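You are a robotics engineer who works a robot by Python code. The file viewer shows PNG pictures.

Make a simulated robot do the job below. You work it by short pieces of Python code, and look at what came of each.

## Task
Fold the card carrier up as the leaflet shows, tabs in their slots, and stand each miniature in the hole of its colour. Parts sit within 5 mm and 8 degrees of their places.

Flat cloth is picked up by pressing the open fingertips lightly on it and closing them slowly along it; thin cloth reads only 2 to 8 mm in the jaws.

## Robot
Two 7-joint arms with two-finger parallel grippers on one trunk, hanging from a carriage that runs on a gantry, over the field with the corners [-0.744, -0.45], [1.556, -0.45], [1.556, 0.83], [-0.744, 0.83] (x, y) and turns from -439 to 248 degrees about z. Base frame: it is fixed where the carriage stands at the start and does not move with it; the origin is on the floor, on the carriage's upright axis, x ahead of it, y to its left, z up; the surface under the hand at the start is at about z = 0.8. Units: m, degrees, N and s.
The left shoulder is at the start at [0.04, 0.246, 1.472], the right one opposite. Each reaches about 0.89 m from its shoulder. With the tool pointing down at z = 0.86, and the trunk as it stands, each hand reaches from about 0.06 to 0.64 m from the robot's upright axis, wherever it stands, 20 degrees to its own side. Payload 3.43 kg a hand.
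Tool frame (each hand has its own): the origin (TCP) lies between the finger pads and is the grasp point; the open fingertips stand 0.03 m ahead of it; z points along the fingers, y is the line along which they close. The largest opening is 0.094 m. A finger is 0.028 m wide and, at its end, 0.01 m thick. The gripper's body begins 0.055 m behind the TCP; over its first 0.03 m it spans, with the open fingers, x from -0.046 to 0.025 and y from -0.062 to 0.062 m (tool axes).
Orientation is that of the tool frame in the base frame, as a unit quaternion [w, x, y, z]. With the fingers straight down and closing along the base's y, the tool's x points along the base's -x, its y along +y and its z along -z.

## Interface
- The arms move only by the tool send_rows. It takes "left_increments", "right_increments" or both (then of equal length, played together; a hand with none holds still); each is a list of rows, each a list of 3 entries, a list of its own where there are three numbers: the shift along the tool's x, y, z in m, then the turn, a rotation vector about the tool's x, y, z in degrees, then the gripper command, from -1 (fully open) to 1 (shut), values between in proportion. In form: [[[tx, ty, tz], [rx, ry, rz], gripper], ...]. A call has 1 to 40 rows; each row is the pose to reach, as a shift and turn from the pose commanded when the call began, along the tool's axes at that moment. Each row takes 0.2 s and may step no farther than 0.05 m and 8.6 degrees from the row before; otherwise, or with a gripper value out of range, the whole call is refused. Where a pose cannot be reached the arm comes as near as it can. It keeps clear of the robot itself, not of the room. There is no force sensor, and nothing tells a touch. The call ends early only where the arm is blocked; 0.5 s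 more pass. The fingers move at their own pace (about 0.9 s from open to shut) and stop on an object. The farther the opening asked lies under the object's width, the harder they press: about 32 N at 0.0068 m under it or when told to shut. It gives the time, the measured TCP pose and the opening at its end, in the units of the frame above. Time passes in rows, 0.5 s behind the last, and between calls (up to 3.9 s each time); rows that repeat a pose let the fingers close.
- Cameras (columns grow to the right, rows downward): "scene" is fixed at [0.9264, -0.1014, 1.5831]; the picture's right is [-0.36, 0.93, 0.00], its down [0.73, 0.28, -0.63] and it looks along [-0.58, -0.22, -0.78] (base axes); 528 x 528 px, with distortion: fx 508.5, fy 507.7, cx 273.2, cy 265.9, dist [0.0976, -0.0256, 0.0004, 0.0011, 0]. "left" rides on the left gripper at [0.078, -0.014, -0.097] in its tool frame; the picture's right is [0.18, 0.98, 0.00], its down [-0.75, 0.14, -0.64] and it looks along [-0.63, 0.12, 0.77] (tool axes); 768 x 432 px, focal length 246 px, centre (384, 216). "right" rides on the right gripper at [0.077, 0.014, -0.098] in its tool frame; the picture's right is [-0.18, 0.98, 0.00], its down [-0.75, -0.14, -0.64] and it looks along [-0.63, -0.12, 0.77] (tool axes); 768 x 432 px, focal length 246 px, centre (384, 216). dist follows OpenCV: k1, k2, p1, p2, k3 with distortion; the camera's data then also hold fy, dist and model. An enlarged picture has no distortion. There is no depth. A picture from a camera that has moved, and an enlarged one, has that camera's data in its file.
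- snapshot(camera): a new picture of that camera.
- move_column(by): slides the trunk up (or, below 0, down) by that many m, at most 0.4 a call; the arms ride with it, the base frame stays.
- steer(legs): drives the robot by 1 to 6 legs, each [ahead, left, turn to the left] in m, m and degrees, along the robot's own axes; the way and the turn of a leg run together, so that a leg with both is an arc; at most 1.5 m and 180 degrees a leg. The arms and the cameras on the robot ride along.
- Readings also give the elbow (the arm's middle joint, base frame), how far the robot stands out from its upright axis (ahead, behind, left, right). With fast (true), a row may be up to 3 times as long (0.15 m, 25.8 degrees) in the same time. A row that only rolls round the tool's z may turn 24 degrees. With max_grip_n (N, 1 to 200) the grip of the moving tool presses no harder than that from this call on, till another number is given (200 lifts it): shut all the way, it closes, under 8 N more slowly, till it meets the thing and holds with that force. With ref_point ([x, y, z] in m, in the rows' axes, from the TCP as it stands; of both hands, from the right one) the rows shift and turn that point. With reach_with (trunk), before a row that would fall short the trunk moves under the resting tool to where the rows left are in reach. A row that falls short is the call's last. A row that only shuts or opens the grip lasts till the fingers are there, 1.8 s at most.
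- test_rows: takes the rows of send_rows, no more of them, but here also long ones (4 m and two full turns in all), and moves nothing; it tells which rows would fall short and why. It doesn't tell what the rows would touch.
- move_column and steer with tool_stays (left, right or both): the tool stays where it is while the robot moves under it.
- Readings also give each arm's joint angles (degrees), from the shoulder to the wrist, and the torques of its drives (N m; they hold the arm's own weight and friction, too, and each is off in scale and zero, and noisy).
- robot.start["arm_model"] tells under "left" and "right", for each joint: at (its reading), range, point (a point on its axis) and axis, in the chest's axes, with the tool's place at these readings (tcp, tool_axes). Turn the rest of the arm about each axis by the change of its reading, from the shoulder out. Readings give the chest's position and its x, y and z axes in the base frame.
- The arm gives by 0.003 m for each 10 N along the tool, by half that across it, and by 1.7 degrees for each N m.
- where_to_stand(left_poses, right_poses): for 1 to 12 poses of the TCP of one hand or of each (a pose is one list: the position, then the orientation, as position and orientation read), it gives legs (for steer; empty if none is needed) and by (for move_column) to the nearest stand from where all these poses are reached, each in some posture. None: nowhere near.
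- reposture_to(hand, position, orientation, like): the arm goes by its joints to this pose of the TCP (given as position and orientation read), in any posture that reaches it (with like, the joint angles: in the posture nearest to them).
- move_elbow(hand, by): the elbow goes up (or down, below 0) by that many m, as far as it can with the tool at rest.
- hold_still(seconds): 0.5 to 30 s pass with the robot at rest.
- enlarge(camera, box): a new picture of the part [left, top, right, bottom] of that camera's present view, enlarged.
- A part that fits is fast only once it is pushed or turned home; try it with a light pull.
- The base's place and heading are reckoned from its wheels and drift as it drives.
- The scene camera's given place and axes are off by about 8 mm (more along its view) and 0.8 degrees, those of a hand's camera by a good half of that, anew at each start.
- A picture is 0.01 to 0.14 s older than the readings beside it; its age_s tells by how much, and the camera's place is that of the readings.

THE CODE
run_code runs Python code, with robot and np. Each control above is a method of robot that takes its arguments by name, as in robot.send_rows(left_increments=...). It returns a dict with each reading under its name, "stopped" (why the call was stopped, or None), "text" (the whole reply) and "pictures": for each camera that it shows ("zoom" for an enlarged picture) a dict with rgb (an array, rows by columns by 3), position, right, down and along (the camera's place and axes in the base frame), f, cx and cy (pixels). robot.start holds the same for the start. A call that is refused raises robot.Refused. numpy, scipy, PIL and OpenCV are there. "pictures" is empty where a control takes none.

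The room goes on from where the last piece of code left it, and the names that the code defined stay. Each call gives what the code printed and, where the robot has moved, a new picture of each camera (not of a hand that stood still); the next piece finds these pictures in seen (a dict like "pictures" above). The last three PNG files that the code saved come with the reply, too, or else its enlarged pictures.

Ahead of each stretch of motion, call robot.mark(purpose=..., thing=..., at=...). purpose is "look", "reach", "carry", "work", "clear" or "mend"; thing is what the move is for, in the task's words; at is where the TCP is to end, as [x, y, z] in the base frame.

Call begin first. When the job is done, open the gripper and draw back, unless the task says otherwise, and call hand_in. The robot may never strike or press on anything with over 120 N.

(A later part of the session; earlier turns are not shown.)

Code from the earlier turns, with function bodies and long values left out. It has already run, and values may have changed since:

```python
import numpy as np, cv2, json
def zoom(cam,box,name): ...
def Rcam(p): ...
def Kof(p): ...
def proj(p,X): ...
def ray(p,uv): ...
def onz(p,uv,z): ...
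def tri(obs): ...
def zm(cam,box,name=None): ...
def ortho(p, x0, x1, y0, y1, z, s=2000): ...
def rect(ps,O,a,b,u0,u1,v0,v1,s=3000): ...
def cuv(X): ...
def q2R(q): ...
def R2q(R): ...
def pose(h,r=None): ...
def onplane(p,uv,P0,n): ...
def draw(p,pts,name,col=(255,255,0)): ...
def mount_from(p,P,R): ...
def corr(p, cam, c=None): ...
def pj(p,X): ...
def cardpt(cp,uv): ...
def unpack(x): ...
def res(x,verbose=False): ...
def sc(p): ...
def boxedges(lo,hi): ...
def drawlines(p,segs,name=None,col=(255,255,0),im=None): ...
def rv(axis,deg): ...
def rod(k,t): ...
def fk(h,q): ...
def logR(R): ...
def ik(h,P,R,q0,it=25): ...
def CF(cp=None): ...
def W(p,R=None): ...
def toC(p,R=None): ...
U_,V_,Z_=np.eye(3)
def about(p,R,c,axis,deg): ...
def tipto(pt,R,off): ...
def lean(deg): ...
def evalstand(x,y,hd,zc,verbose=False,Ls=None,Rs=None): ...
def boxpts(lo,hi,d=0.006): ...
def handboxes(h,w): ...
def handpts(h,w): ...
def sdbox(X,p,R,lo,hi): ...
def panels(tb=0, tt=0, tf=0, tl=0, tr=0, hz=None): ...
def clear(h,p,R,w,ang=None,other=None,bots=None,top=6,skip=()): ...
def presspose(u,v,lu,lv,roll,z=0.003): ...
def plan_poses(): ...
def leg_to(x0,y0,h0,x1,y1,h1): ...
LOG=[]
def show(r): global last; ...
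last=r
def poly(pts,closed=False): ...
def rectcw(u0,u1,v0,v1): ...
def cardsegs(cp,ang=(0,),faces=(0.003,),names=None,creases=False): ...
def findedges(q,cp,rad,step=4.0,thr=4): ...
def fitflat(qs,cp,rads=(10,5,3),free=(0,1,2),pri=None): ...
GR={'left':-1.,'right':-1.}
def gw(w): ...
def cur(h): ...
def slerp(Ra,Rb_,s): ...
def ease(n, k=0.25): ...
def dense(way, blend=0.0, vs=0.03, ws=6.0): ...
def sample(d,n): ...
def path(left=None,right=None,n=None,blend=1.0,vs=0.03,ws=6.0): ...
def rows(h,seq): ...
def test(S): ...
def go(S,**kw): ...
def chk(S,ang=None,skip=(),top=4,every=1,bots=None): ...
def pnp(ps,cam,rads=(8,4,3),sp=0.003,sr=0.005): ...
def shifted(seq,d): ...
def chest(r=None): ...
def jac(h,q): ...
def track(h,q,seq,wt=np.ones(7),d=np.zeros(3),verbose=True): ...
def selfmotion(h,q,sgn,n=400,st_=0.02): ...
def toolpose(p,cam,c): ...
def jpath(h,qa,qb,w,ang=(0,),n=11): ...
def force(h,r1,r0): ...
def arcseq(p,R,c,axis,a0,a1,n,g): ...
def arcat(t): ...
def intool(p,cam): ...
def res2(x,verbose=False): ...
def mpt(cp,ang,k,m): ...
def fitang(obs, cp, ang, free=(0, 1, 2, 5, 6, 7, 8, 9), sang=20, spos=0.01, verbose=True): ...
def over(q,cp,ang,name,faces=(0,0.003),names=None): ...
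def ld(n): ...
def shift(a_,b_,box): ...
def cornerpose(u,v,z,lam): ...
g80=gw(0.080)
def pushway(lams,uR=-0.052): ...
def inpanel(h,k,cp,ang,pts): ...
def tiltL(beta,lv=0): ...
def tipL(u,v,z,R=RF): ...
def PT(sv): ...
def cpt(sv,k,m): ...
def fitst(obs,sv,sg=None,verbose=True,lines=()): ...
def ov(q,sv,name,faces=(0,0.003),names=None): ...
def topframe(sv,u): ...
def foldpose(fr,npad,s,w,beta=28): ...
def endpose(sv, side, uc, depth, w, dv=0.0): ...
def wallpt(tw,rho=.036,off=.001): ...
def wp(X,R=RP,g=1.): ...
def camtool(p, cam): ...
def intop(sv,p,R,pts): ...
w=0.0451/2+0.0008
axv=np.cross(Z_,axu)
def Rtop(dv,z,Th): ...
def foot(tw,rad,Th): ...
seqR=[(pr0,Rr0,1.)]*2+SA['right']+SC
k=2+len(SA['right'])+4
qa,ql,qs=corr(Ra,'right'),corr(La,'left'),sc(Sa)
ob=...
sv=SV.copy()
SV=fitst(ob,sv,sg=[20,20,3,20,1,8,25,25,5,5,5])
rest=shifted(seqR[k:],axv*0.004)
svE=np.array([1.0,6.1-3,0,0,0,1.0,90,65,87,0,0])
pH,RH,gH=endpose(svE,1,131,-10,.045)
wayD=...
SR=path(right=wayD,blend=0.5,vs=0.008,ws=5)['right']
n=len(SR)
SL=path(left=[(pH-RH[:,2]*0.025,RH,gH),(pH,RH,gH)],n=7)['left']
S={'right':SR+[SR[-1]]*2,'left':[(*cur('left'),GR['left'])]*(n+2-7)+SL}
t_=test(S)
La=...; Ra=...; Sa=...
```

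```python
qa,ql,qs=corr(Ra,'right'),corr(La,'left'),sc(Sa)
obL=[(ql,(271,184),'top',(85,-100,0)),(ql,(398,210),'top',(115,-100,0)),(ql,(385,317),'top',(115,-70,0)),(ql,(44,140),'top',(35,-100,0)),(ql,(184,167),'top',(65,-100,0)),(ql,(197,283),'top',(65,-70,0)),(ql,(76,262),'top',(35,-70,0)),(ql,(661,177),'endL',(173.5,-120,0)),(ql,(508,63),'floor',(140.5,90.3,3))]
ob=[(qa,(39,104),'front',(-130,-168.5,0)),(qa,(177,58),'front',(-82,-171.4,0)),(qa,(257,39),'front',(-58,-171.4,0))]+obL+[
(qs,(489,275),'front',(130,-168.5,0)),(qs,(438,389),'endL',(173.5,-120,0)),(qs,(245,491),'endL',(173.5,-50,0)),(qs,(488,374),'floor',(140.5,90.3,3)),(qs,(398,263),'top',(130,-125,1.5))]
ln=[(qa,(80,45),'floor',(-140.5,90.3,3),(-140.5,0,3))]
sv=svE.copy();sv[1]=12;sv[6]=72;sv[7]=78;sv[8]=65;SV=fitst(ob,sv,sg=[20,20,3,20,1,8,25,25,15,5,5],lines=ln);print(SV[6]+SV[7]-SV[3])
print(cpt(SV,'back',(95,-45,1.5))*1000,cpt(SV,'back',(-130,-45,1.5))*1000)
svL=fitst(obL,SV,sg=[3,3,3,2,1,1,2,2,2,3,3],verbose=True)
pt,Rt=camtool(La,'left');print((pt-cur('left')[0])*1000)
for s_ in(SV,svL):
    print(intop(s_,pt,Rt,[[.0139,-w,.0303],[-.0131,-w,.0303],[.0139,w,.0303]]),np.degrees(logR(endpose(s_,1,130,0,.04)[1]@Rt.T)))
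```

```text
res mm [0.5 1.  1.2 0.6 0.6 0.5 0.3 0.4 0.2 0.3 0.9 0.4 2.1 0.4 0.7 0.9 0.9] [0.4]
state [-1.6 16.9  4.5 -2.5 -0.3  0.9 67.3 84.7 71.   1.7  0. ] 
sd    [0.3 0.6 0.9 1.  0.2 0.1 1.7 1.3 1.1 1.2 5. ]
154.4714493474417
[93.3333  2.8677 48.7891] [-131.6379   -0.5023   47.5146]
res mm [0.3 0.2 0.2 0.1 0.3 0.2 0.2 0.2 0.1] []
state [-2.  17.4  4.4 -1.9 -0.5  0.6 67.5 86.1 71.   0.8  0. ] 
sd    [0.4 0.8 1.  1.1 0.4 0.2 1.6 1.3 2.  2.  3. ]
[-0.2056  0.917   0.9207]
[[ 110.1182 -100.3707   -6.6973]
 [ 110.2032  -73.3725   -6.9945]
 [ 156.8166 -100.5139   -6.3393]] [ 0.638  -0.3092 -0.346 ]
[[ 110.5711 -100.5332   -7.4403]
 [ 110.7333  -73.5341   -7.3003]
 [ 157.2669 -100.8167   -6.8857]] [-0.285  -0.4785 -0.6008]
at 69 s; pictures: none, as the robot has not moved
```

```python
svm=(SV+svL)/2
off=cur('left')[0]-pt;Rl=cur('left')[1];dR=Rl@Rt.T
def endway(sv,side,off,dR,pts):
    out=[]
    for d,ui,uo in pts:
        p,R,g=endpose(sv,side,(ui+uo)/2,d,(uo-ui-1.6)/1000);tip=p+R[:,2]*0.03;R=dR@R
        out.append((tip+off-R[:,2]*0.03,R,g))
    return out
way=endway(svm,1,off,dR,[(-3,109.5,154.5),(1,109.5,153),(8,110,151),(15,111,146),(19,112.5,139.5),(21,114,133)])
fin=endway(svm,1,off,dR,[(21,115,131.5)])[0]
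S=path(left=way,blend=0.3,vs=0.005,ws=3);S['left']+=[(fin[0],fin[1],gw(0.012)),(fin[0],fin[1],1.)];print(len(S['left']));t_=test(S)
if 'every row' in t_['text']:
    robot.mark(purpose='work',thing='card carrier, end flap',at=[float(x) for x in W(fin[0])])
    r=go(S)
    Sa=zm('scene',[235,330,335,430],'z1.png');La=zm('left',[180,40,520,231],'z2.png');Ra=zm('right',[400,0,768,207],'z3.png')
```

```text
9
every row is in reach
t 71.6 stopped None
left card [120.8  31.   78.5] dev mm [-0.  -2.5  4.2] deg [-0.2  0.2  0.1] w 0.0154 q [-11.2, -4.3, -38.8, 78.9, 1.5, -95.6, 24.7] tq [-0.15, -3.73, -1.24, 3.94, -0.42, 0.04, 0.05]
right card [-51.8  41.7  82.8] dev mm [-0.4 -0.8 -1.9] deg [0.4 2.  0.8] w 0.0679 q [-21.6, 29.7, -75.4, 95.7, 67.4, -38.2, 34.8] tq [-1.46, 0.42, -1.17, 9.55, 1.07, 1.78, 0.9]
chest [0.4526, -0.1064, 1.5222] [0.4522, -0.1071, -36.4]
at 72 s; pictures: scene, left, z1.png, z2.png, z3.png
```

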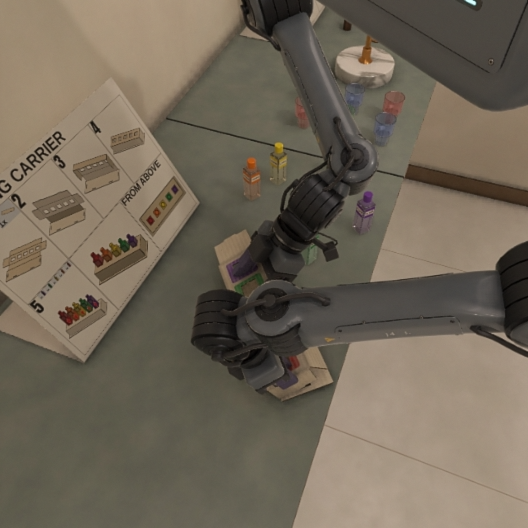

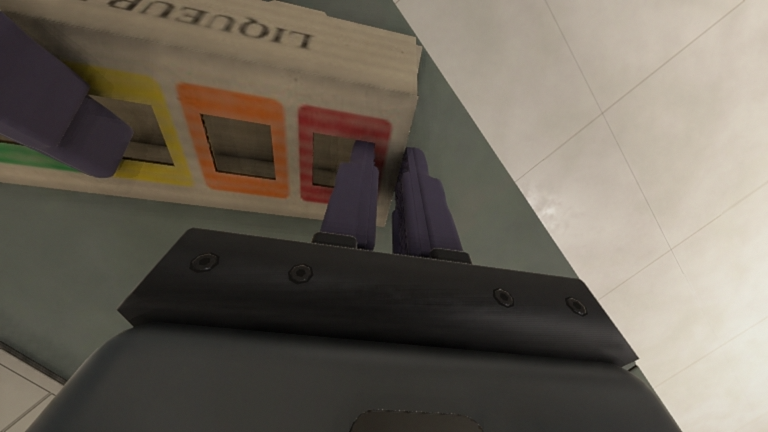

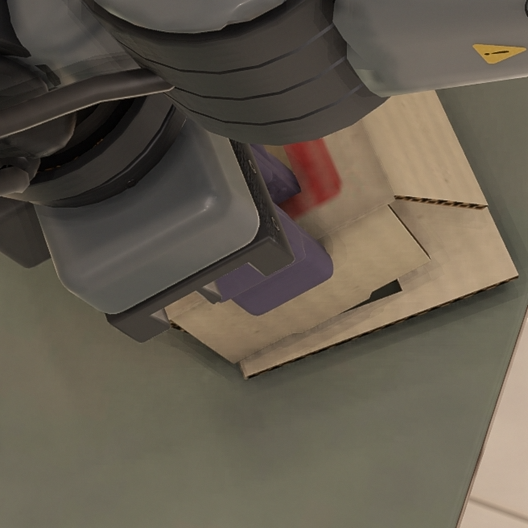

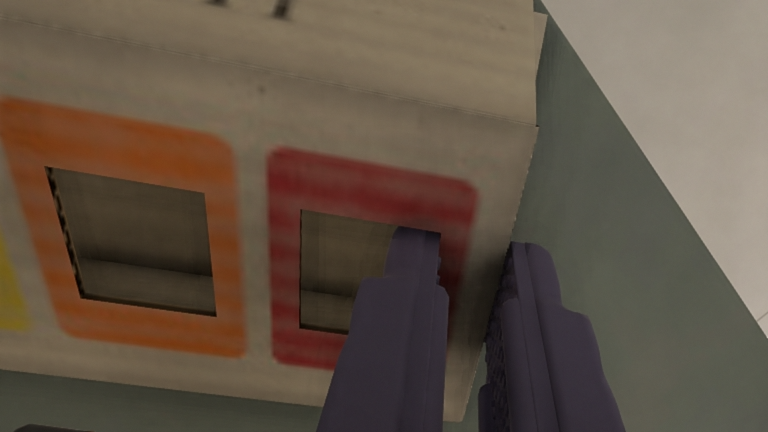

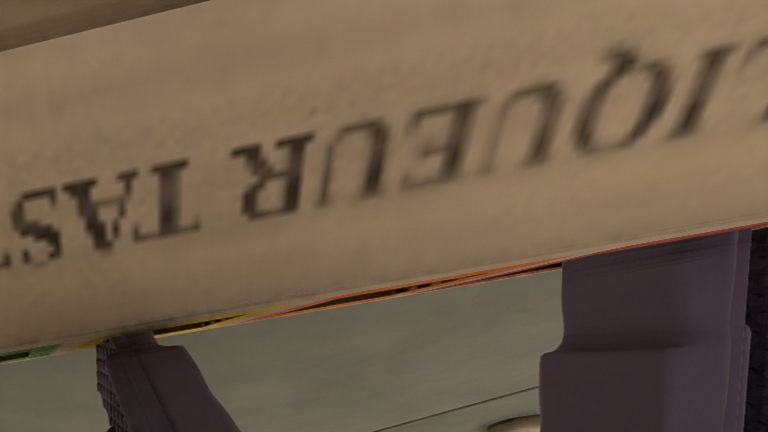

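```python
qa,ql,qs=corr(Ra,'right'),corr(La,'left'),sc(Sa)
obL=[(ql,(301,209),'top',(85,-100,0)),(ql,(441,234),'top',(115,-100,0)),(ql,(299,328),'top',(85,-70,0)),(ql,(45,166),'top',(35,-100,0)),(ql,(205,193),'top',(65,-100,0)),(ql,(217,317),'top',(65,-70,0)),(ql,(80,298),'top',(35,-70,0)),(ql,(548,15),'floor',(140.5,90.3,3))]
ob=obL+[(qs,(488,205),'front',(130,-168.5,0)),(qs,(430,258),'endL',(173.5,-120,0)),(qs,(518,276),'floor',(140.5,90.3,3)),(qs,(246,376),'floor',(140.5,0,3)),(qs,(394,197),'top',(130,-125,1.5)),(qs,(397,279),'floor',(127.75,54.7,3)),(qs,(402,291),'floor',(132.25,54.7,3)),(qs,(243,362),'back',(130,0,1.5))]
ln=[(qs,(300,335),'endL',(173.5,-50,0),(173.5,-70,0))]
sv=SV.copy();sv[1]=28;sv[2]=0;sv[4]=2;sv[6]=55;sv[7]=100;sv[9]=88;SV=fitst(ob,sv,sg=[20,20,6,20,3,8,25,25,15,15,5],lines=ln);print(SV[6]+SV[7]-SV[3])
print(cpt(SV,'back',(130,-45,1.5))*1000,cpt(SV,'back',(-130,-45,1.5))*1000)
pt,Rt=camtool(La,'left');print((pt-cur('left')[0])*1000);w=0.0154/2+0.0008
print(intop(SV,pt,Rt,[[.0139,-w,.0303],[-.0131,-w,.0303],[.0139,w,.0303]]),np.degrees(logR(endpose(SV,1,130,0,.04)[1]@Rt.T)))
ov(qs,SV,'z1.png');Sb=zm('scene',[200,215,290,305],'z2.png')
```

```text
res mm [0.5 0.2 0.8 0.7 0.1 0.5 1.1 0.6 0.6 0.9 0.1 0.7 1.1 0.3 0.1 5.5] [1.]
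state [-4.5 27.9  3.6  3.4  1.3  1.5 58.9 99.4 67.4 83.8  0. ] 
sd    [0.5 0.6 1.  0.8 0.5 0.2 1.1 1.  1.1 0.8 5. ]
154.90209048403986
[127.0448   5.8157  39.1309] [-132.7908   -1.1785   45.1766]
[-1.1398 -3.1694  4.7243]
[[114.9498 -98.1843   6.565 ]
 [114.8554 -71.1845   6.5593]
 [131.941  -98.125    6.0199]] [-0.0047  1.5794  0.96  ]
at 72 s; pictures: z1.png, z2.png
```

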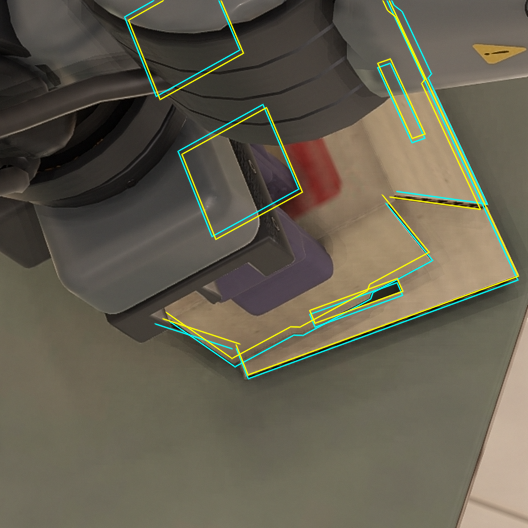

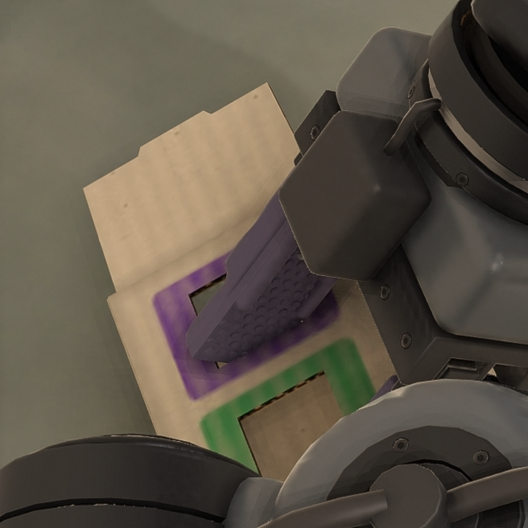

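```python
way=endway(svm,1,off,dR,[(21,113,138),(21,111.5,146),(21,111,151)])
robot.mark(purpose='mend',thing='card carrier, end flap',at=[float(x) for x in W(way[-1][0])])
S={'left':[(fin[0],fin[1],way[0][2])]+[(way[0][0],way[0][1],way[1][2]),(way[1][0],way[1][1],way[2][2]),way[2]]}
r=go(S)
Sa=zm('scene',[235,330,335,430],'z1.png');La=zm('left',[180,40,520,231],'z2.png')
```

```text
t 73.1 stopped None
left card [130.2  33.7  75.5] dev mm [1.6 0.  1.2] deg [-0.  -0.2 -0.2] w 0.0382 q [-11.6, -3.6, -38.1, 79.3, 1.2, -95.4, 24.2] tq [2.36, -5.54, -1.13, 7.59, -0.44, -0.35, 0.07]
right card [-50.4  41.3  85.4] dev mm [ 1.  -1.2  0.7] deg [ 0.  -0.   0.1] w 0.0679 q [-21.8, 30.5, -75.3, 96.5, 66.4, -37.2, 37.1] tq [-4.28, 2.5, -2.39, 6.03, 0.4, 0.35, 0.06]
chest [0.4525, -0.1063, 1.5221] [0.4522, -0.1071, -36.4]
at 73 s; pictures: scene, left, z1.png, z2.png
```

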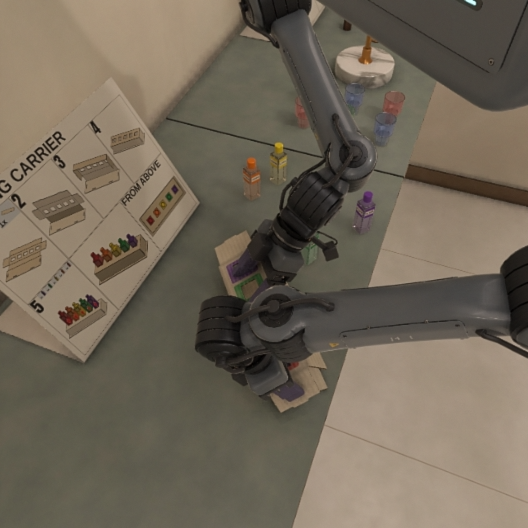

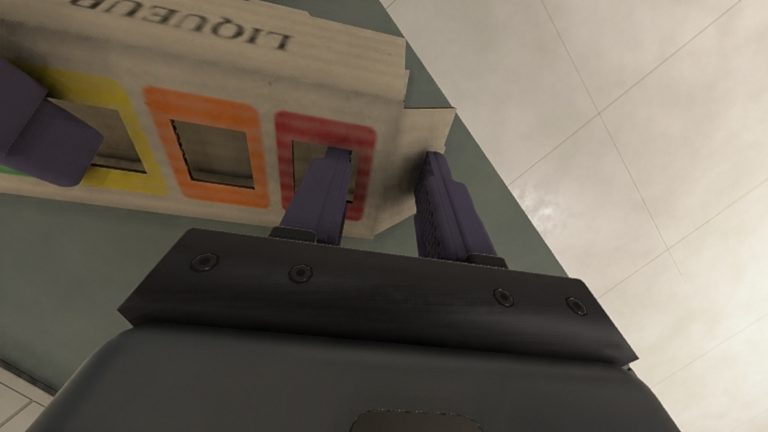

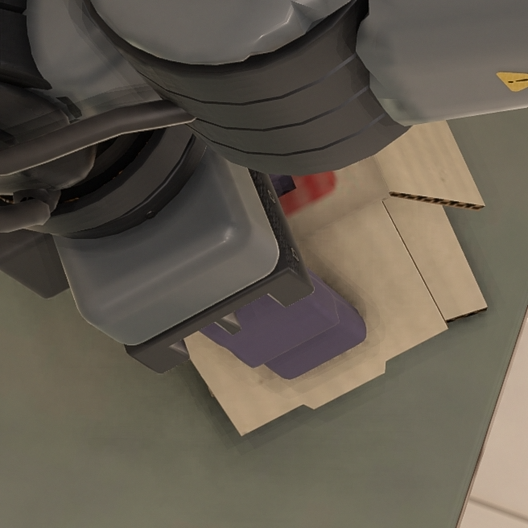

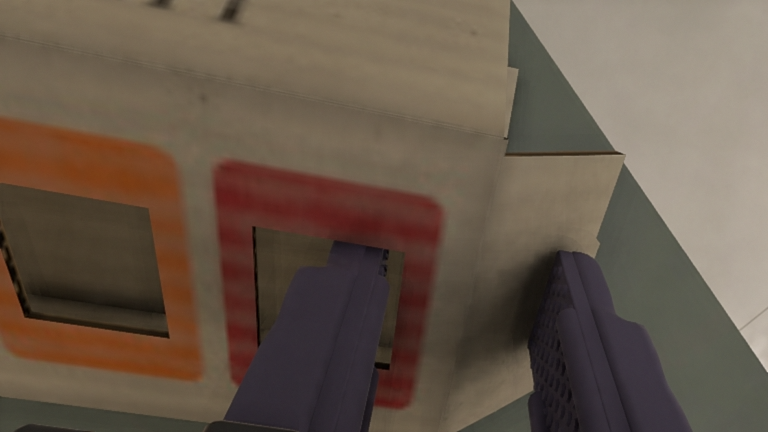

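```python
ql,qs=corr(La,'left'),sc(Sa)
obL=[(ql,(253,226),'top',(85,-100,0)),(ql,(405,251),'top',(115,-100,0)),(ql,(390,370),'top',(115,-70,0)),(ql,(149,207),'top',(65,-100,0)),(ql,(170,339),'top',(65,-70,0)),(ql,(23,318),'top',(35,-70,0)),(ql,(518,69),'floor',(140.5,90.3,3)),(ql,(624,156),'endL',(173.5,-120,0))]
ob=obL+[(qs,(485,206),'front',(130,-168.5,0)),(qs,(448,328),'endL',(173.5,-120,0)),(qs,(242,435),'endL',(173.5,-50,0)),(qs,(487,308),'floor',(140.5,90.3,3)),(qs,(388,192),'top',(130,-125,1.5))]
sv=svm.copy();sv[9]=45;SV=fitst(ob,sv,sg=[20,20,6,10,1,8,15,15,15,15,5]);print(SV[6]+SV[7]-SV[3])
pt,Rt=camtool(La,'left');w=0.0382/2+0.0008
print(intop(SV,pt,Rt,[[.0139,-w,.0303],[-.0131,-w,.0303],[.0139,w,.0303]]),np.degrees(logR(endpose(SV,1,130,0,.04)[1]@Rt.T)))
```

```text
res mm [0.4 0.4 0.1 0.3 0.4 0.6 0.4 0.4 0.2 0.4 1.  0.4 0.5] []
state [-1.2 18.   5.  -3.5  0.3  0.9 63.9 88.9 67.  43.3  0. ] 
sd    [0.4 0.7 1.  1.1 0.4 0.2 1.8 1.3 1.  0.8 5. ]
156.28629967362852
[[110.6793 -99.2974  17.6982]
 [110.6572 -72.305   18.3382]
 [150.4747 -99.2506  17.097 ]] [-1.3676  0.749   0.407 ]
at 73 s; pictures: none, as the robot has not moved
```

```python
way=endway(svm,1,off,dR,[(22,111.5,145),(23,112.5,139),(23,114,134)]);fin=endway(svm,1,off,dR,[(22,115,131.5)])[0]
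p0,R0_=cur('left')
S={'left':[(p0,R0_,way[0][2]),(way[0][0],way[0][1],way[1][2]),(way[1][0],way[1][1],way[2][2]),(way[2][0],way[2][1],gw(0.013)),(fin[0],fin[1],gw(0.012)),(fin[0],fin[1],1.)]}
robot.mark(purpose='work',thing='card carrier, end flap',at=[float(x) for x in W(fin[0])])
r=go(S)
Sa=zm('scene',[235,330,335,430],'z1.png');La=zm('left',[180,40,520,231],'z2.png');Ra=zm('right',[100,0,768,376],'z3.png')
```

```text
t 75.3 stopped None
left card [121.7  33.6  73.2] dev mm [ 0.8 -0.3 -0.2] deg [-0.1 -0.   0. ] w 0.0148 q [-11.4, -4.1, -38.7, 78.3, 1.4, -94.7, 24.6] tq [1.67, -4.29, -0.87, 6.5, -0.4, -0.42, -0.02]
right card [-52.1  40.5  84.8] dev mm [-0.7 -2.   0.1] deg [0.  0.7 0.3] w 0.0679 q [-21.8, 30.3, -75.3, 96.2, 66.8, -37.4, 36.4] tq [-3.11, 2.7, -1.75, 6.66, 0.97, 0.64, 0.28]
chest [0.4526, -0.1064, 1.5221] [0.4522, -0.1071, -36.4]
at 75 s; pictures: scene, left, z1.png, z2.png, z3.png
```

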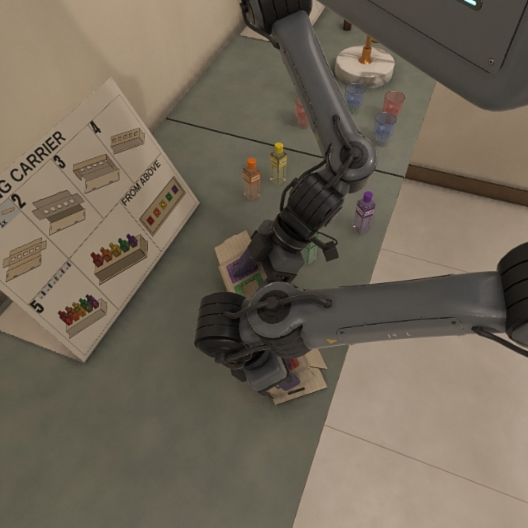

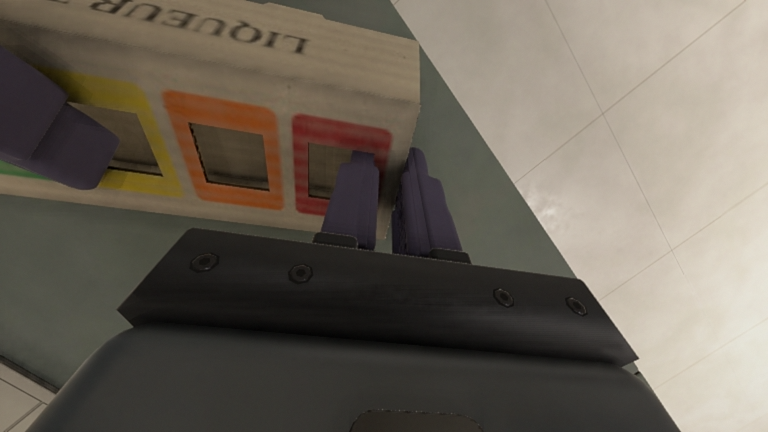

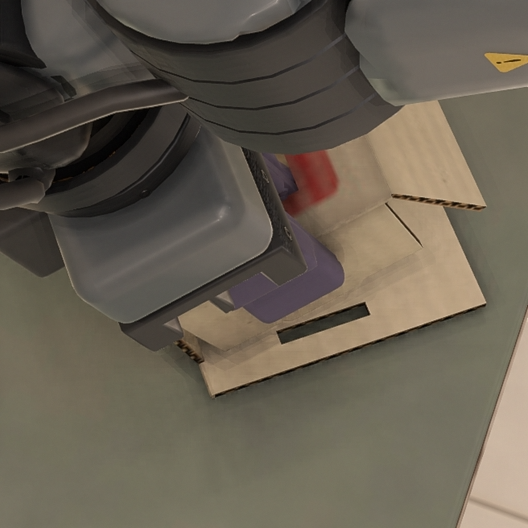

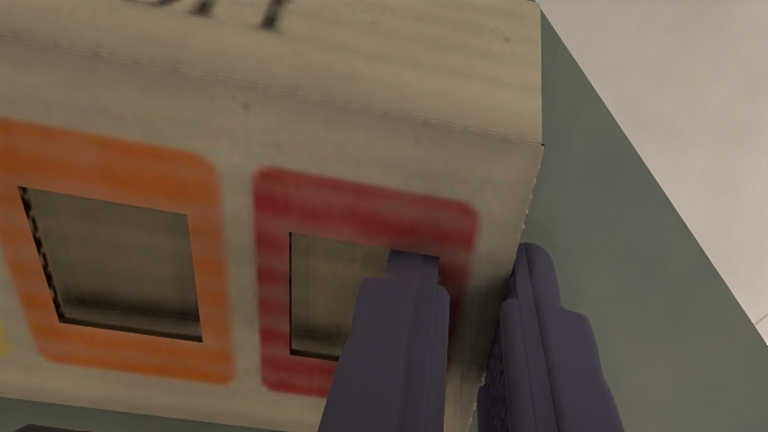

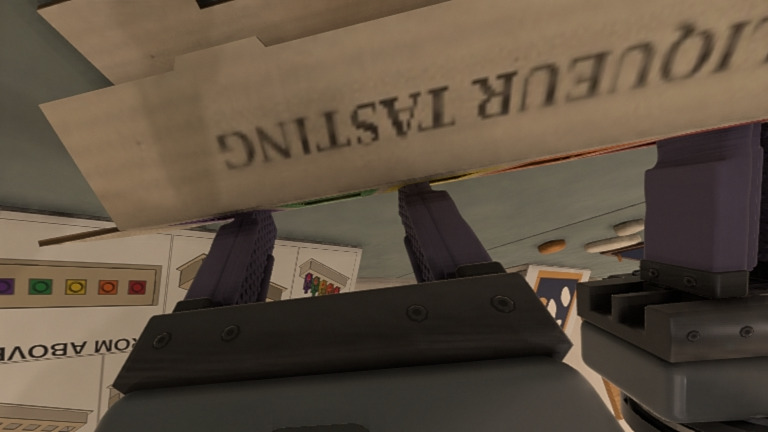

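```python
Sb=zm('scene',[265,355,325,415],'z2.png')
qa,ql,qs=corr(Ra,'right'),corr(La,'left'),sc(Sa)
obL=[(ql,(289,232),'top',(85,-100,0)),(ql,(289,355),'top',(85,-70,0)),(ql,(17,186),'top',(35,-100,0)),(ql,(187,214),'top',(65,-100,0)),(ql,(203,343),'top',(65,-70,0)),(ql,(58,322),'top',(35,-70,0)),(ql,(540,2),'front',(130,-168.5,0))]
ob=obL+[(qa,(39,105),'front',(-130,-168.5,0)),(qa,(257,37),'front',(-58,-171.4,0)),(qa,(37,9),'floor',(-140.5,90.3,3)),(qs,(486,207),'front',(130,-168.5,0)),(qs,(422,246),'endL',(173.5,-120,0)),(qs,(486,304),'floor',(140.5,90.3,3)),(qs,(213,395),'floor',(140.5,0,3)),(qs,(390,194),'top',(130,-125,1.5)),(qs,(323,323),'floor',(130,40,3))]
sv=SV.copy();sv[9]=90;SV=fitst(ob,sv,sg=[20,20,6,10,1,8,15,15,15,15,5]);print(SV[6]+SV[7]-SV[3])
pt,Rt=camtool(La,'left');w=0.0148/2+0.0008
print(intop(SV,pt,Rt,[[.0139,-w,.0303],[-.0131,-w,.0303],[.0139,w,.0303]]),np.degrees(logR(endpose(SV,1,130,0,.04)[1]@Rt.T)))
ov(sc(Sb),SV,'z1.png',names=['floor','endL','back'])
```

```text
res mm [0.7 1.  0.5 0.4 0.2 0.8 1.9 0.9 1.7 0.2 0.5 1.  0.5 1.1 1.6 0.2] []
state [-2.  16.2  3.2 -2.   0.7  1.4 68.9 85.4 68.7 91.1  0. ] 
sd    [0.3 0.2 0.9 0.8 0.2 0.1 1.1 1.  0.9 0.9 5. ]
156.23151662029403
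[[115.0625 -98.7903  17.9471]
 [114.8851 -71.7975  18.5426]
 [131.4582 -98.6748  17.5924]] [-1.2721  0.95    0.8745]
at 75 s; pictures: z2.png, z1.png
```

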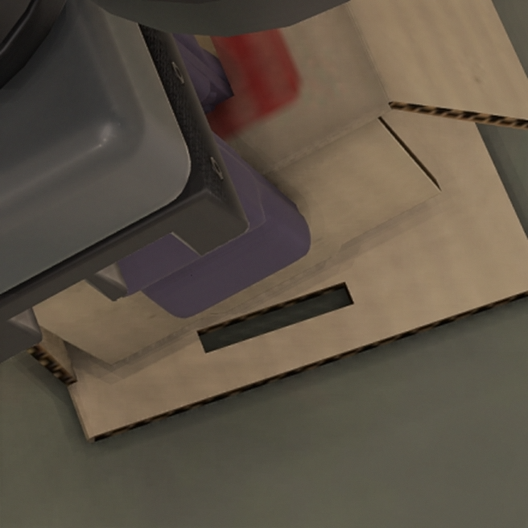

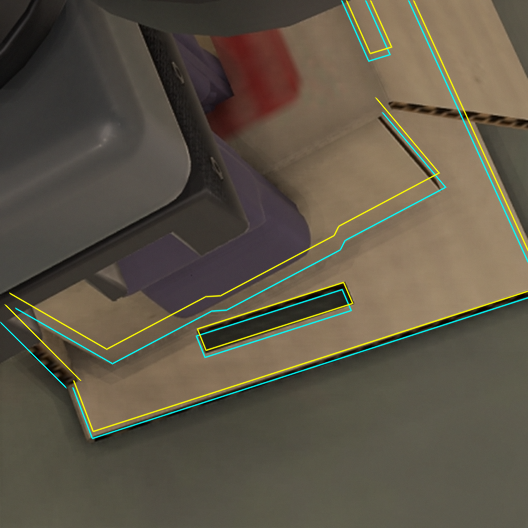

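```python
pl,Rl=cur('left');pr,Rr=cur('right')
cL2=cpt(SV,'back',(123,-45,1.5));print(cL2*1000)
axu=PT(SV)['top'][1][:,0].copy();axu[2]=0;axu/=np.linalg.norm(axu)
pL2,RL2=about(pl,Rl,cL2,-axu,12);pL2=pL2+[0,0,0.0452-cL2[2]]
svE=SV.copy();svE[1:6]=[cL2[1]*1000-123*np.sin(np.radians(0.8))+11,0,0,0,0.8];svE[6:9]=[76,92,68]
print(cpt(svE,'back',(123,-45,1.5))*1000)
pH,RH,gH=endpose(svE,-1,137,-14,.057)
way=[(pr-Rr[:,2]*0.012+[0,-.006,.008],Rr,g80),(pr-Rr[:,2]*0.02+[-.01,-.015,.025],slerp(Rr,RH,0.15),g80),(pH-RH[:,2]*0.015+[.01,0,0],slerp(Rr,RH,0.85),gH),(pH,RH,gH)]
SR=[(pr,Rr,g80)]*2
GRs=GR['right'];GR['right']=g80;SR+=path(right=way,blend=0.5,vs=0.012,ws=5)['right'];GR['right']=GRs;n=len(SR);print(n)
k0=6;SL=[(pl,Rl,1.)]*k0+[(pl+(pL2-pl)*s,slerp(Rl,RL2,s),1.) for s in ease(5)];SL+=[SL[-1]]*(n-len(SL))
S={'left':SL,'right':SR};chk(S,None,top=4,every=2);t_=test(S)
o=track('right',np.radians(last['right_joint angles']),SR);print(np.degrees(o[-1][0]).round())
if 'every row' in t_['text']:
    robot.mark(purpose='reach',thing='card carrier, other end flap',at=[float(x) for x in W(pH)])
    r=go(S)
    Sa=zm('scene',[235,330,335,430],'z1.png');La=zm('left',[0,0,520,292],'z2.png');Ra=zm('right',[220,20,620,245],'z3.png')
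```

```text
[121.8597   4.5491  45.6211]
[121.1197   4.6637  45.1633]
15
left 15 [((33.8, 10), ('tip-', 'table')), ((33.9, 10), ('tip+', 'table')), ((59.0, 10), ('fin-', 'table')), ((59.2, 10), ('fin+', 'table'))]
right 15 [((51.6, 0), ('tip-', 'table')), ((52.3, 0), ('tip+', 'table')), ((66.2, 0), ('cam', 'green')), ((67.2, 4), ('fin+', 'left.body'))]
every row is in reach
[-32.  31. -14. 106. -63. -61.  99.]
t 79.2 stopped None
left card [123.2  41.5  68. ] dev mm [2.5 2.4 1.8] deg [ 0.   0.  -0.2] w 0.0148 q [-13.2, 3.5, -47.4, 84.9, 4.5, -84.6, 29.8] tq [0.95, -3.68, -1.33, 6.91, -0.2, -0.16, 0.17]
right card [-137.9   29.3   97.9] dev mm [ 1.4 -1.   0. ] deg [-0.2  0.3  0.1] w 0.0578 q [-31.9, 30.2, -12.9, 106.1, -63.1, -61.9, 97.9] tq [-1.58, 6.16, 1.09, 5.76, -0.5, -0.15, 0.03]
chest [0.4526, -0.1063, 1.5221] [0.4522, -0.1071, -36.4]
at 79 s; pictures: scene, right, left, z1.png, z2.png, z3.png
```

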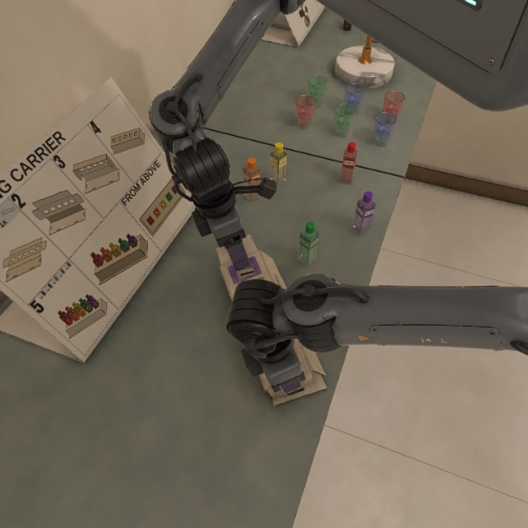

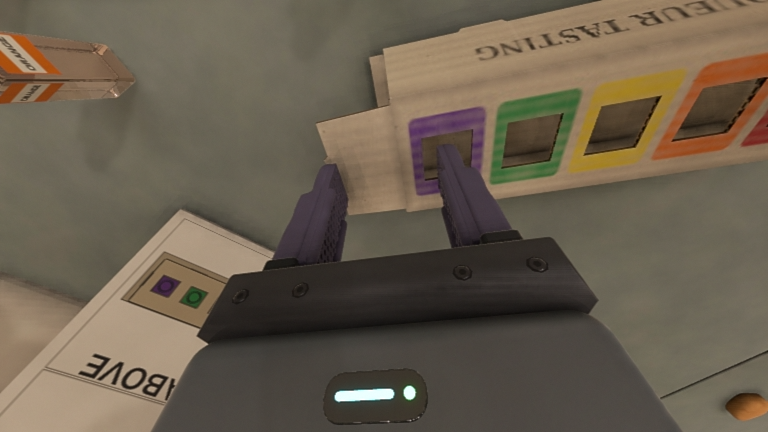

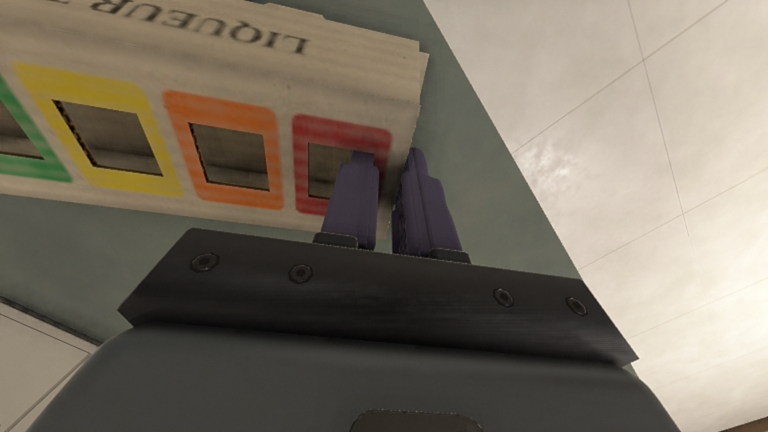

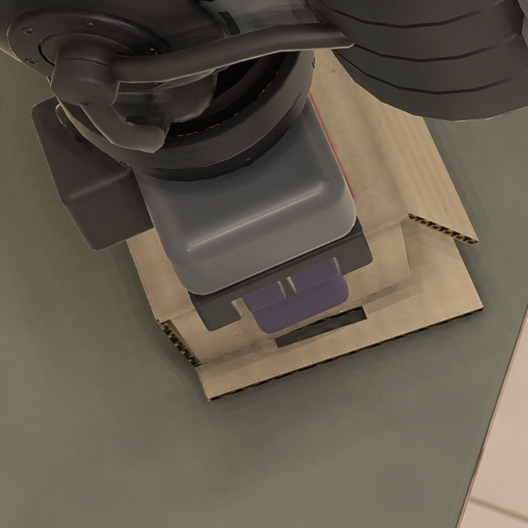

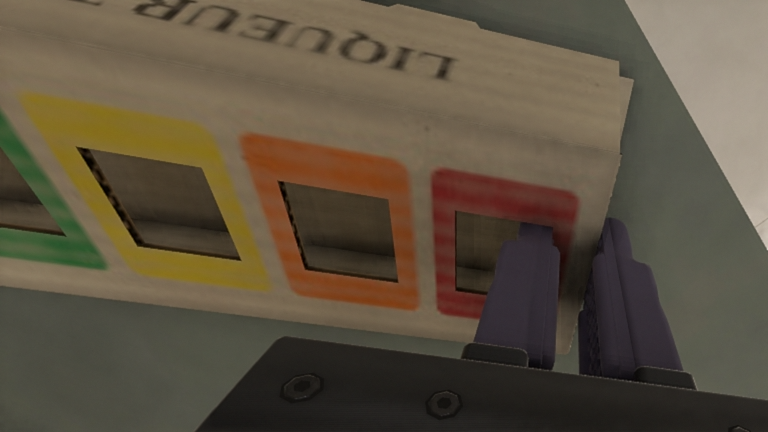

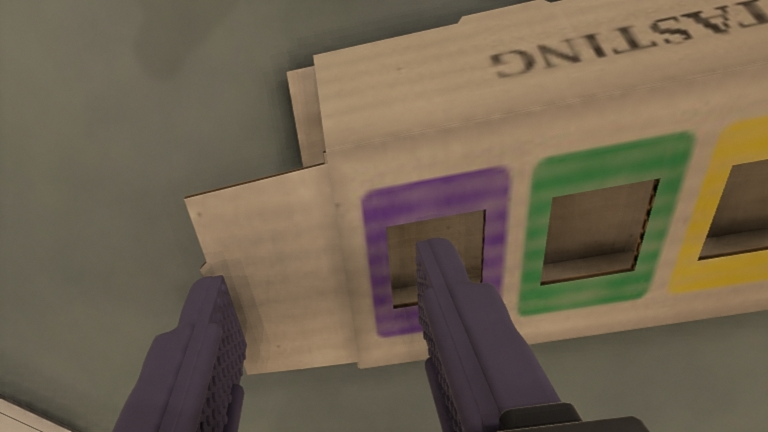

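```python
qa,ql,qs=corr(Ra,'right'),corr(La,'left'),sc(Sa)
obR=[(qa,(387,226),'top',(-115,-100,0)),(qa,(486,209),'top',(-85,-100,0)),(qa,(394,308),'top',(-115,-70,0)),(qa,(553,197),'top',(-65,-100,0)),(qa,(660,178),'top',(-35,-100,0)),(qa,(636,271),'top',(-35,-70,0)),(qa,(541,285),'top',(-65,-70,0)),(qa,(697,261),'top',(-15,-70,0)),(qa,(185,199),'endR',(-173.5,-120,0)),(qa,(247,374),'endR',(-173.5,-50,0)),(qa,(313,55),'front',(-130,-168.5,0)),(qa,(287,72),'floor',(-140.5,90.3,3))]
ob=obR+[(ql,(455,211),'top',(85,-100,0)),(ql,(455,291),'top',(85,-70,0)),(ql,(278,181),'top',(35,-100,0)),(ql,(398,283),'top',(65,-70,0)),(ql,(76,147),'top',(-15,-100,0)),(ql,(241,260),'top',(15,-70,0)),(ql,(619,61),'front',(130,-168.5,0)),(ql,(634,80),'floor',(140.5,90.3,3)),
(qs,(480,241),'front',(130,-168.5,0)),(qs,(484,307),'floor',(140.5,90.3,3)),(qs,(209,399),'floor',(140.5,0,3)),(qs,(410,215),'top',(130,-125,1.5)),(qs,(321,327),'floor',(130,40,3)),(qs,(162,323),'back',(130,-45,1.5))]
SV=fitst(ob,svE,sg=[20,20,6,10,1,8,15,15,15,1,5]);print(SV[6]+SV[7]-SV[3])
print(cpt(SV,'back',(130,-45,1.5))*1000,cpt(SV,'back',(-130,-45,1.5))*1000)
svR=fitst(obR,SV,sg=[3,3,3,2,1,1,2,2,2,1,3])
pt,Rt=camtool(Ra,'right');w=0.0578/2+0.0008;print((pt-cur('right')[0])*1000)
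for s_ in(SV,svR):
    print(intop(s_,pt,Rt,[[.0139,w,.0303],[-.0131,w,.0303],[.0139,-w,.0303]]),np.degrees(logR(endpose(s_,1,130,0,.04)[1]@Rt.T)))
```

```text
res mm [0.6 0.6 0.4 0.5 0.7 0.8 0.3 0.3 0.5 0.  0.1 0.2 1.3 1.3 0.8 0.9 1.2 0.6 1.7 1.1 0.3 0.4 0.6 0.6 0.2 1.5] []
state [-0.9 16.2  2.4  0.1  0.7  0.8 72.9 94.4 67.4 91.1  0.1] 
sd    [0.2 0.2 0.5 0.8 0.2 0.1 1.  0.8 0.7 1.  1.1]
167.1707570038408
[129.8016   4.6876  45.3213] [-130.1546    1.084    48.4528]
res mm [0.3 0.2 0.1 0.3 0.2 0.7 0.1 0.5 0.5 0.3 0.1 0.2] []
state [-0.8 16.4  2.2  0.2  0.9  0.9 73.  94.9 67.1 91.1  0. ] 
sd    [0.4 0.6 0.8 1.3 0.4 0.2 1.5 1.  0.9 1.  1.2]
[1.8151 0.4361 0.5575]
[[-107.5189  -98.623   -10.3588]
 [-107.4158  -71.6268  -10.7975]
 [-166.9151  -98.386    -9.7352]] [ 0.9198  0.6509 -0.0954]
[[-107.8155  -98.4024  -10.7019]
 [-107.7226  -71.4031  -10.8832]
 [-167.209   -98.1922   -9.8449]] [ 0.3702  0.8566 -0.0254]
at 79 s; pictures: none, as the robot has not moved
```

```python
svm=(SV+svR)/2;offR=cur('right')[0]-pt;dRR=cur('right')[1]@Rt.T
Tt=PT(svm)['top'];axu=Tt[1][:,0].copy();axu[2]=0;axu/=np.linalg.norm(axu);axv=np.cross(Z_,axu)
pl,Rl=cur('left');cL2=cpt(svm,'back',(123,-45,1.5))
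def mv(p,R,dv=0.008,dz=-0.0005,tilt=-0.6):
    p,R=about(p,R,cL2,axv,tilt);return p+axv*dv+Z_*dz,R
pL2,RL2=mv(pl,Rl)
def rway(pts): return [(*mv(p,R),g) for p,R,g in endway(svm,-1,offR,dRR,pts)]
way=rway([(-9,108,166),(-3,108,166),(2,108,166),(8,108.5,165),(14,109.5,163),(18,110,160),(21,110.5,157)])
pr,Rr=cur('right')
SL=[(pl+Z_*-0.001,Rl,1.),((pl+pL2)/2+Z_*-0.0008,slerp(Rl,RL2,.5),1.),(pL2,RL2,1.)]
SR=[(pr,Rr,GR['right']),((pr+way[0][0])/2,Rr,way[0][2])]+way
S={'left':SL+[SL[-1]]*(len(SR)-3),'right':SR};t_=test(S)
if 'every row' in t_['text']:
    robot.mark(purpose='work',thing='card carrier, other end flap',at=[float(x) for x in W(way[-1][0])])
    r=go(S)
    Sa=zm('scene',[235,330,335,430],'z1.png');Ra=zm('right',[220,20,620,245],'z3.png')
```

```text
every row is in reach
t 81.3 stopped None
left card [121.1  48.3  64.3] dev mm [ 0.7  1.2 -1.4] deg [-0.8 -0.1  0.3] w 0.0148 q [-13.1, 4.8, -49.9, 84.9, 5.8, -83.4, 31.3] tq [1.91, -4.87, -0.43, 8.68, -0.43, -0.1, -0.17]
right card [-133.    40.9   78.1] dev mm [ 3.2 -4.  14.4] deg [ 0.6 -2.1 -0.1] w 0.0461 q [-31.7, 30.1, -15.2, 102.3, -57.2, -58.2, 92.7] tq [-6.44, 7.72, -0.48, -6.55, 0.88, -1.82, 0.02]
chest [0.4532, -0.1055, 1.5214] [0.4522, -0.1071, -36.4]
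at 81 s; pictures: scene, right, left, z1.png, z3.png
```

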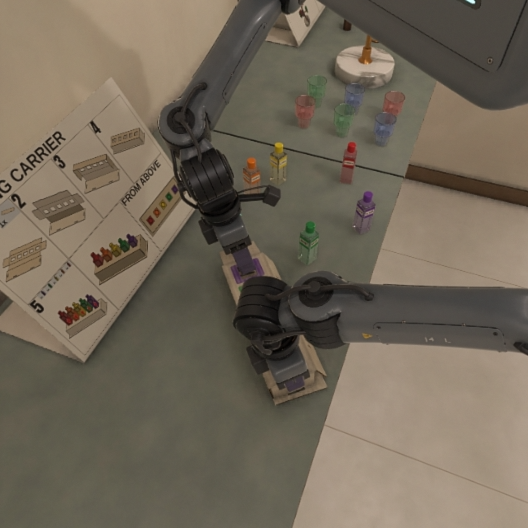

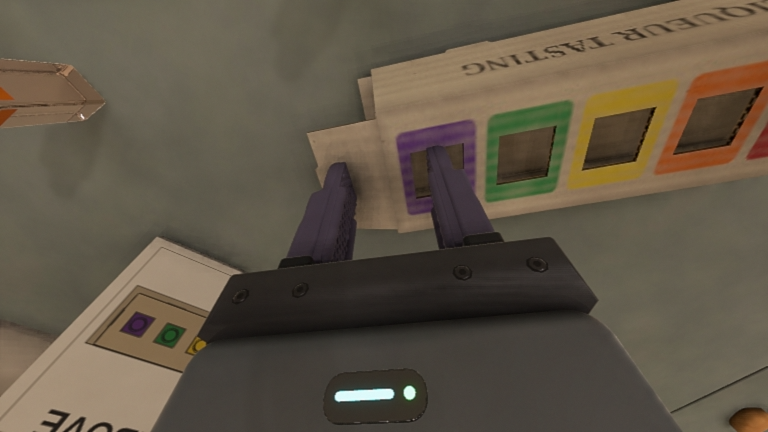

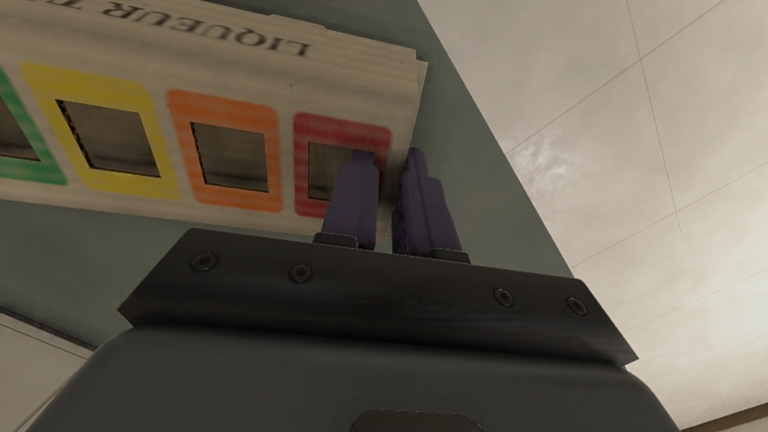

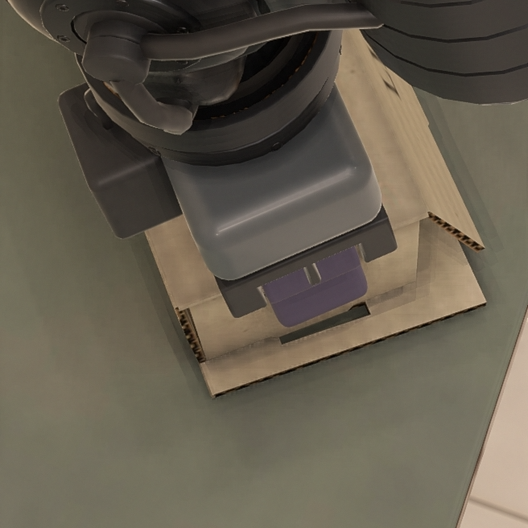

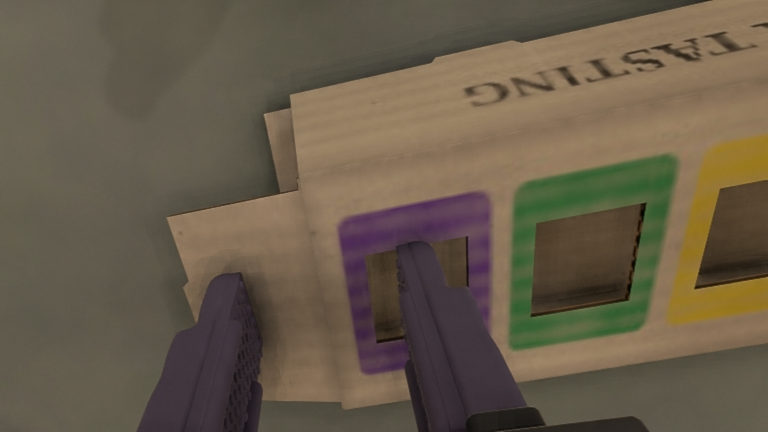

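```python
print(force('right',LOG[-1],LOG[-2]))
qa,qs=corr(Ra,'right'),sc(Sa)
obR=[(qa,(365,255),'top',(-115,-100,0)),(qa,(468,236),'top',(-85,-100,0)),(qa,(376,343),'top',(-115,-70,0)),(qa,(536,223),'top',(-65,-100,0)),(qa,(646,202),'top',(-35,-100,0)),(qa,(630,300),'top',(-35,-70,0)),(qa,(531,317),'top',(-65,-70,0)),(qa,(695,290),'top',(-15,-70,0)),(qa,(166,218),'endR',(-173.5,-120,0)),(qa,(290,95),'front',(-130,-168.5,0)),(qa,(264,114),'floor',(-140.5,90.3,3))]
ob=obR+[(qs,(486,248),'front',(130,-168.5,0)),(qs,(486,302),'floor',(140.5,90.3,3)),(qs,(212,396),'floor',(140.5,0,3)),(qs,(430,214),'top',(130,-125,1.5)),(qs,(180,310),'back',(130,-45,1.5))]
sv=SV.copy();sv[6]=84;sv[7]=86;sv[2]=0;sv[4]=0;sv[10]=10;sv1=fitst(ob,sv,sg=[20,20,6,10,1,8,15,15,15,1,15]);print(sv1[6]+sv1[7]-sv1[3])
svR=fitst(obR,sv1,sg=[3,3,3,2,1,1,2,2,2,1,3])
pt,Rt=camtool(Ra,'right');w=0.0461/2+0.0008
for s_ in(sv1,svR):
    print(intop(s_,pt,Rt,[[.0139,w,.0303],[-.0131,w,.0303],[.0139,-w,.0303]]),np.degrees(logR(endpose(s_,1,130,0,.04)[1]@Rt.T)))
z=zm('right',[395,125,485,200],'z1.png')
pr,Rr=cur('right')
robot.mark(purpose='mend',thing='card carrier, other end flap',at=[float(x) for x in W(pr-Rr[:,2]*0.026)])
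r=go({'right':[(pr-Rr[:,2]*d_,Rr,g_) for d_,g_ in((.008,GR['right']),(.018,gw(.052)),(.026,gw(.056)))]})
Sa=zm('scene',[235,330,335,430],'z2.png');Ra=zm('right',[220,20,620,245],'z3.png')
```

```text
[ -4.9242   3.0786 -44.2443]
res mm [0.4 0.5 0.2 0.4 0.5 0.4 0.1 0.4 1.  0.2 0.6 1.  0.2 0.5 0.1 0.5] []
state [-0.5 16.4  0.8  1.4 -0.3  1.2 81.5 93.4 68.  91.1 13.9] 
sd    [0.3 0.3 0.6 0.8 0.2 0.1 1.  0.9 1.  1.  1.8]
173.4588770454454
res mm [0.1 0.4 0.3 0.3 0.3 0.4 0.2 0.4 0.4 0.1 0.2] []
state [-0.3 17.1  0.5  1.9 -0.1  1.3 81.  95.1 67.  91.1 13.1] 
sd    [0.4 0.7 0.8 1.4 0.5 0.2 1.4 1.1 1.1 1.  1.5]
[[-105.1404 -100.749     0.9453]
 [-105.2087  -73.9337    4.0972]
 [-152.8178 -101.0396    2.3847]] [-6.7375  1.5694  0.4065]
[[-105.4462 -101.0324    0.2183]
 [-105.5426  -74.2588    3.7058]
 [-153.1176 -101.4131    1.823 ]] [-7.4596  1.7435  0.511 ]
t 82.4 stopped None
left card [120.6  47.3  64.7] dev mm [ 0.2  0.2 -1. ] deg [-0.1 -0.  -0.2] w 0.0148 q [-13.2, 4.2, -49.0, 84.9, 5.3, -84.4, 30.7] tq [1.43, -4.48, -0.3, 8.09, -0.3, -0.01, 0.06]
right card [-132.7   40.1   88.9] dev mm [ 3.4  0.8 -0.2] deg [-0.1 -0.2  0.2] w 0.0559 q [-32.3, 29.6, -13.9, 105.1, -60.4, -61.9, 95.8] tq [-1.52, 5.17, 1.12, 6.25, -0.64, -0.21, 0.04]
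chest [0.4516, -0.1055, 1.5219] [0.4522, -0.1071, -36.4]
at 82 s; pictures: scene, right, z1.png, z2.png, z3.png
```

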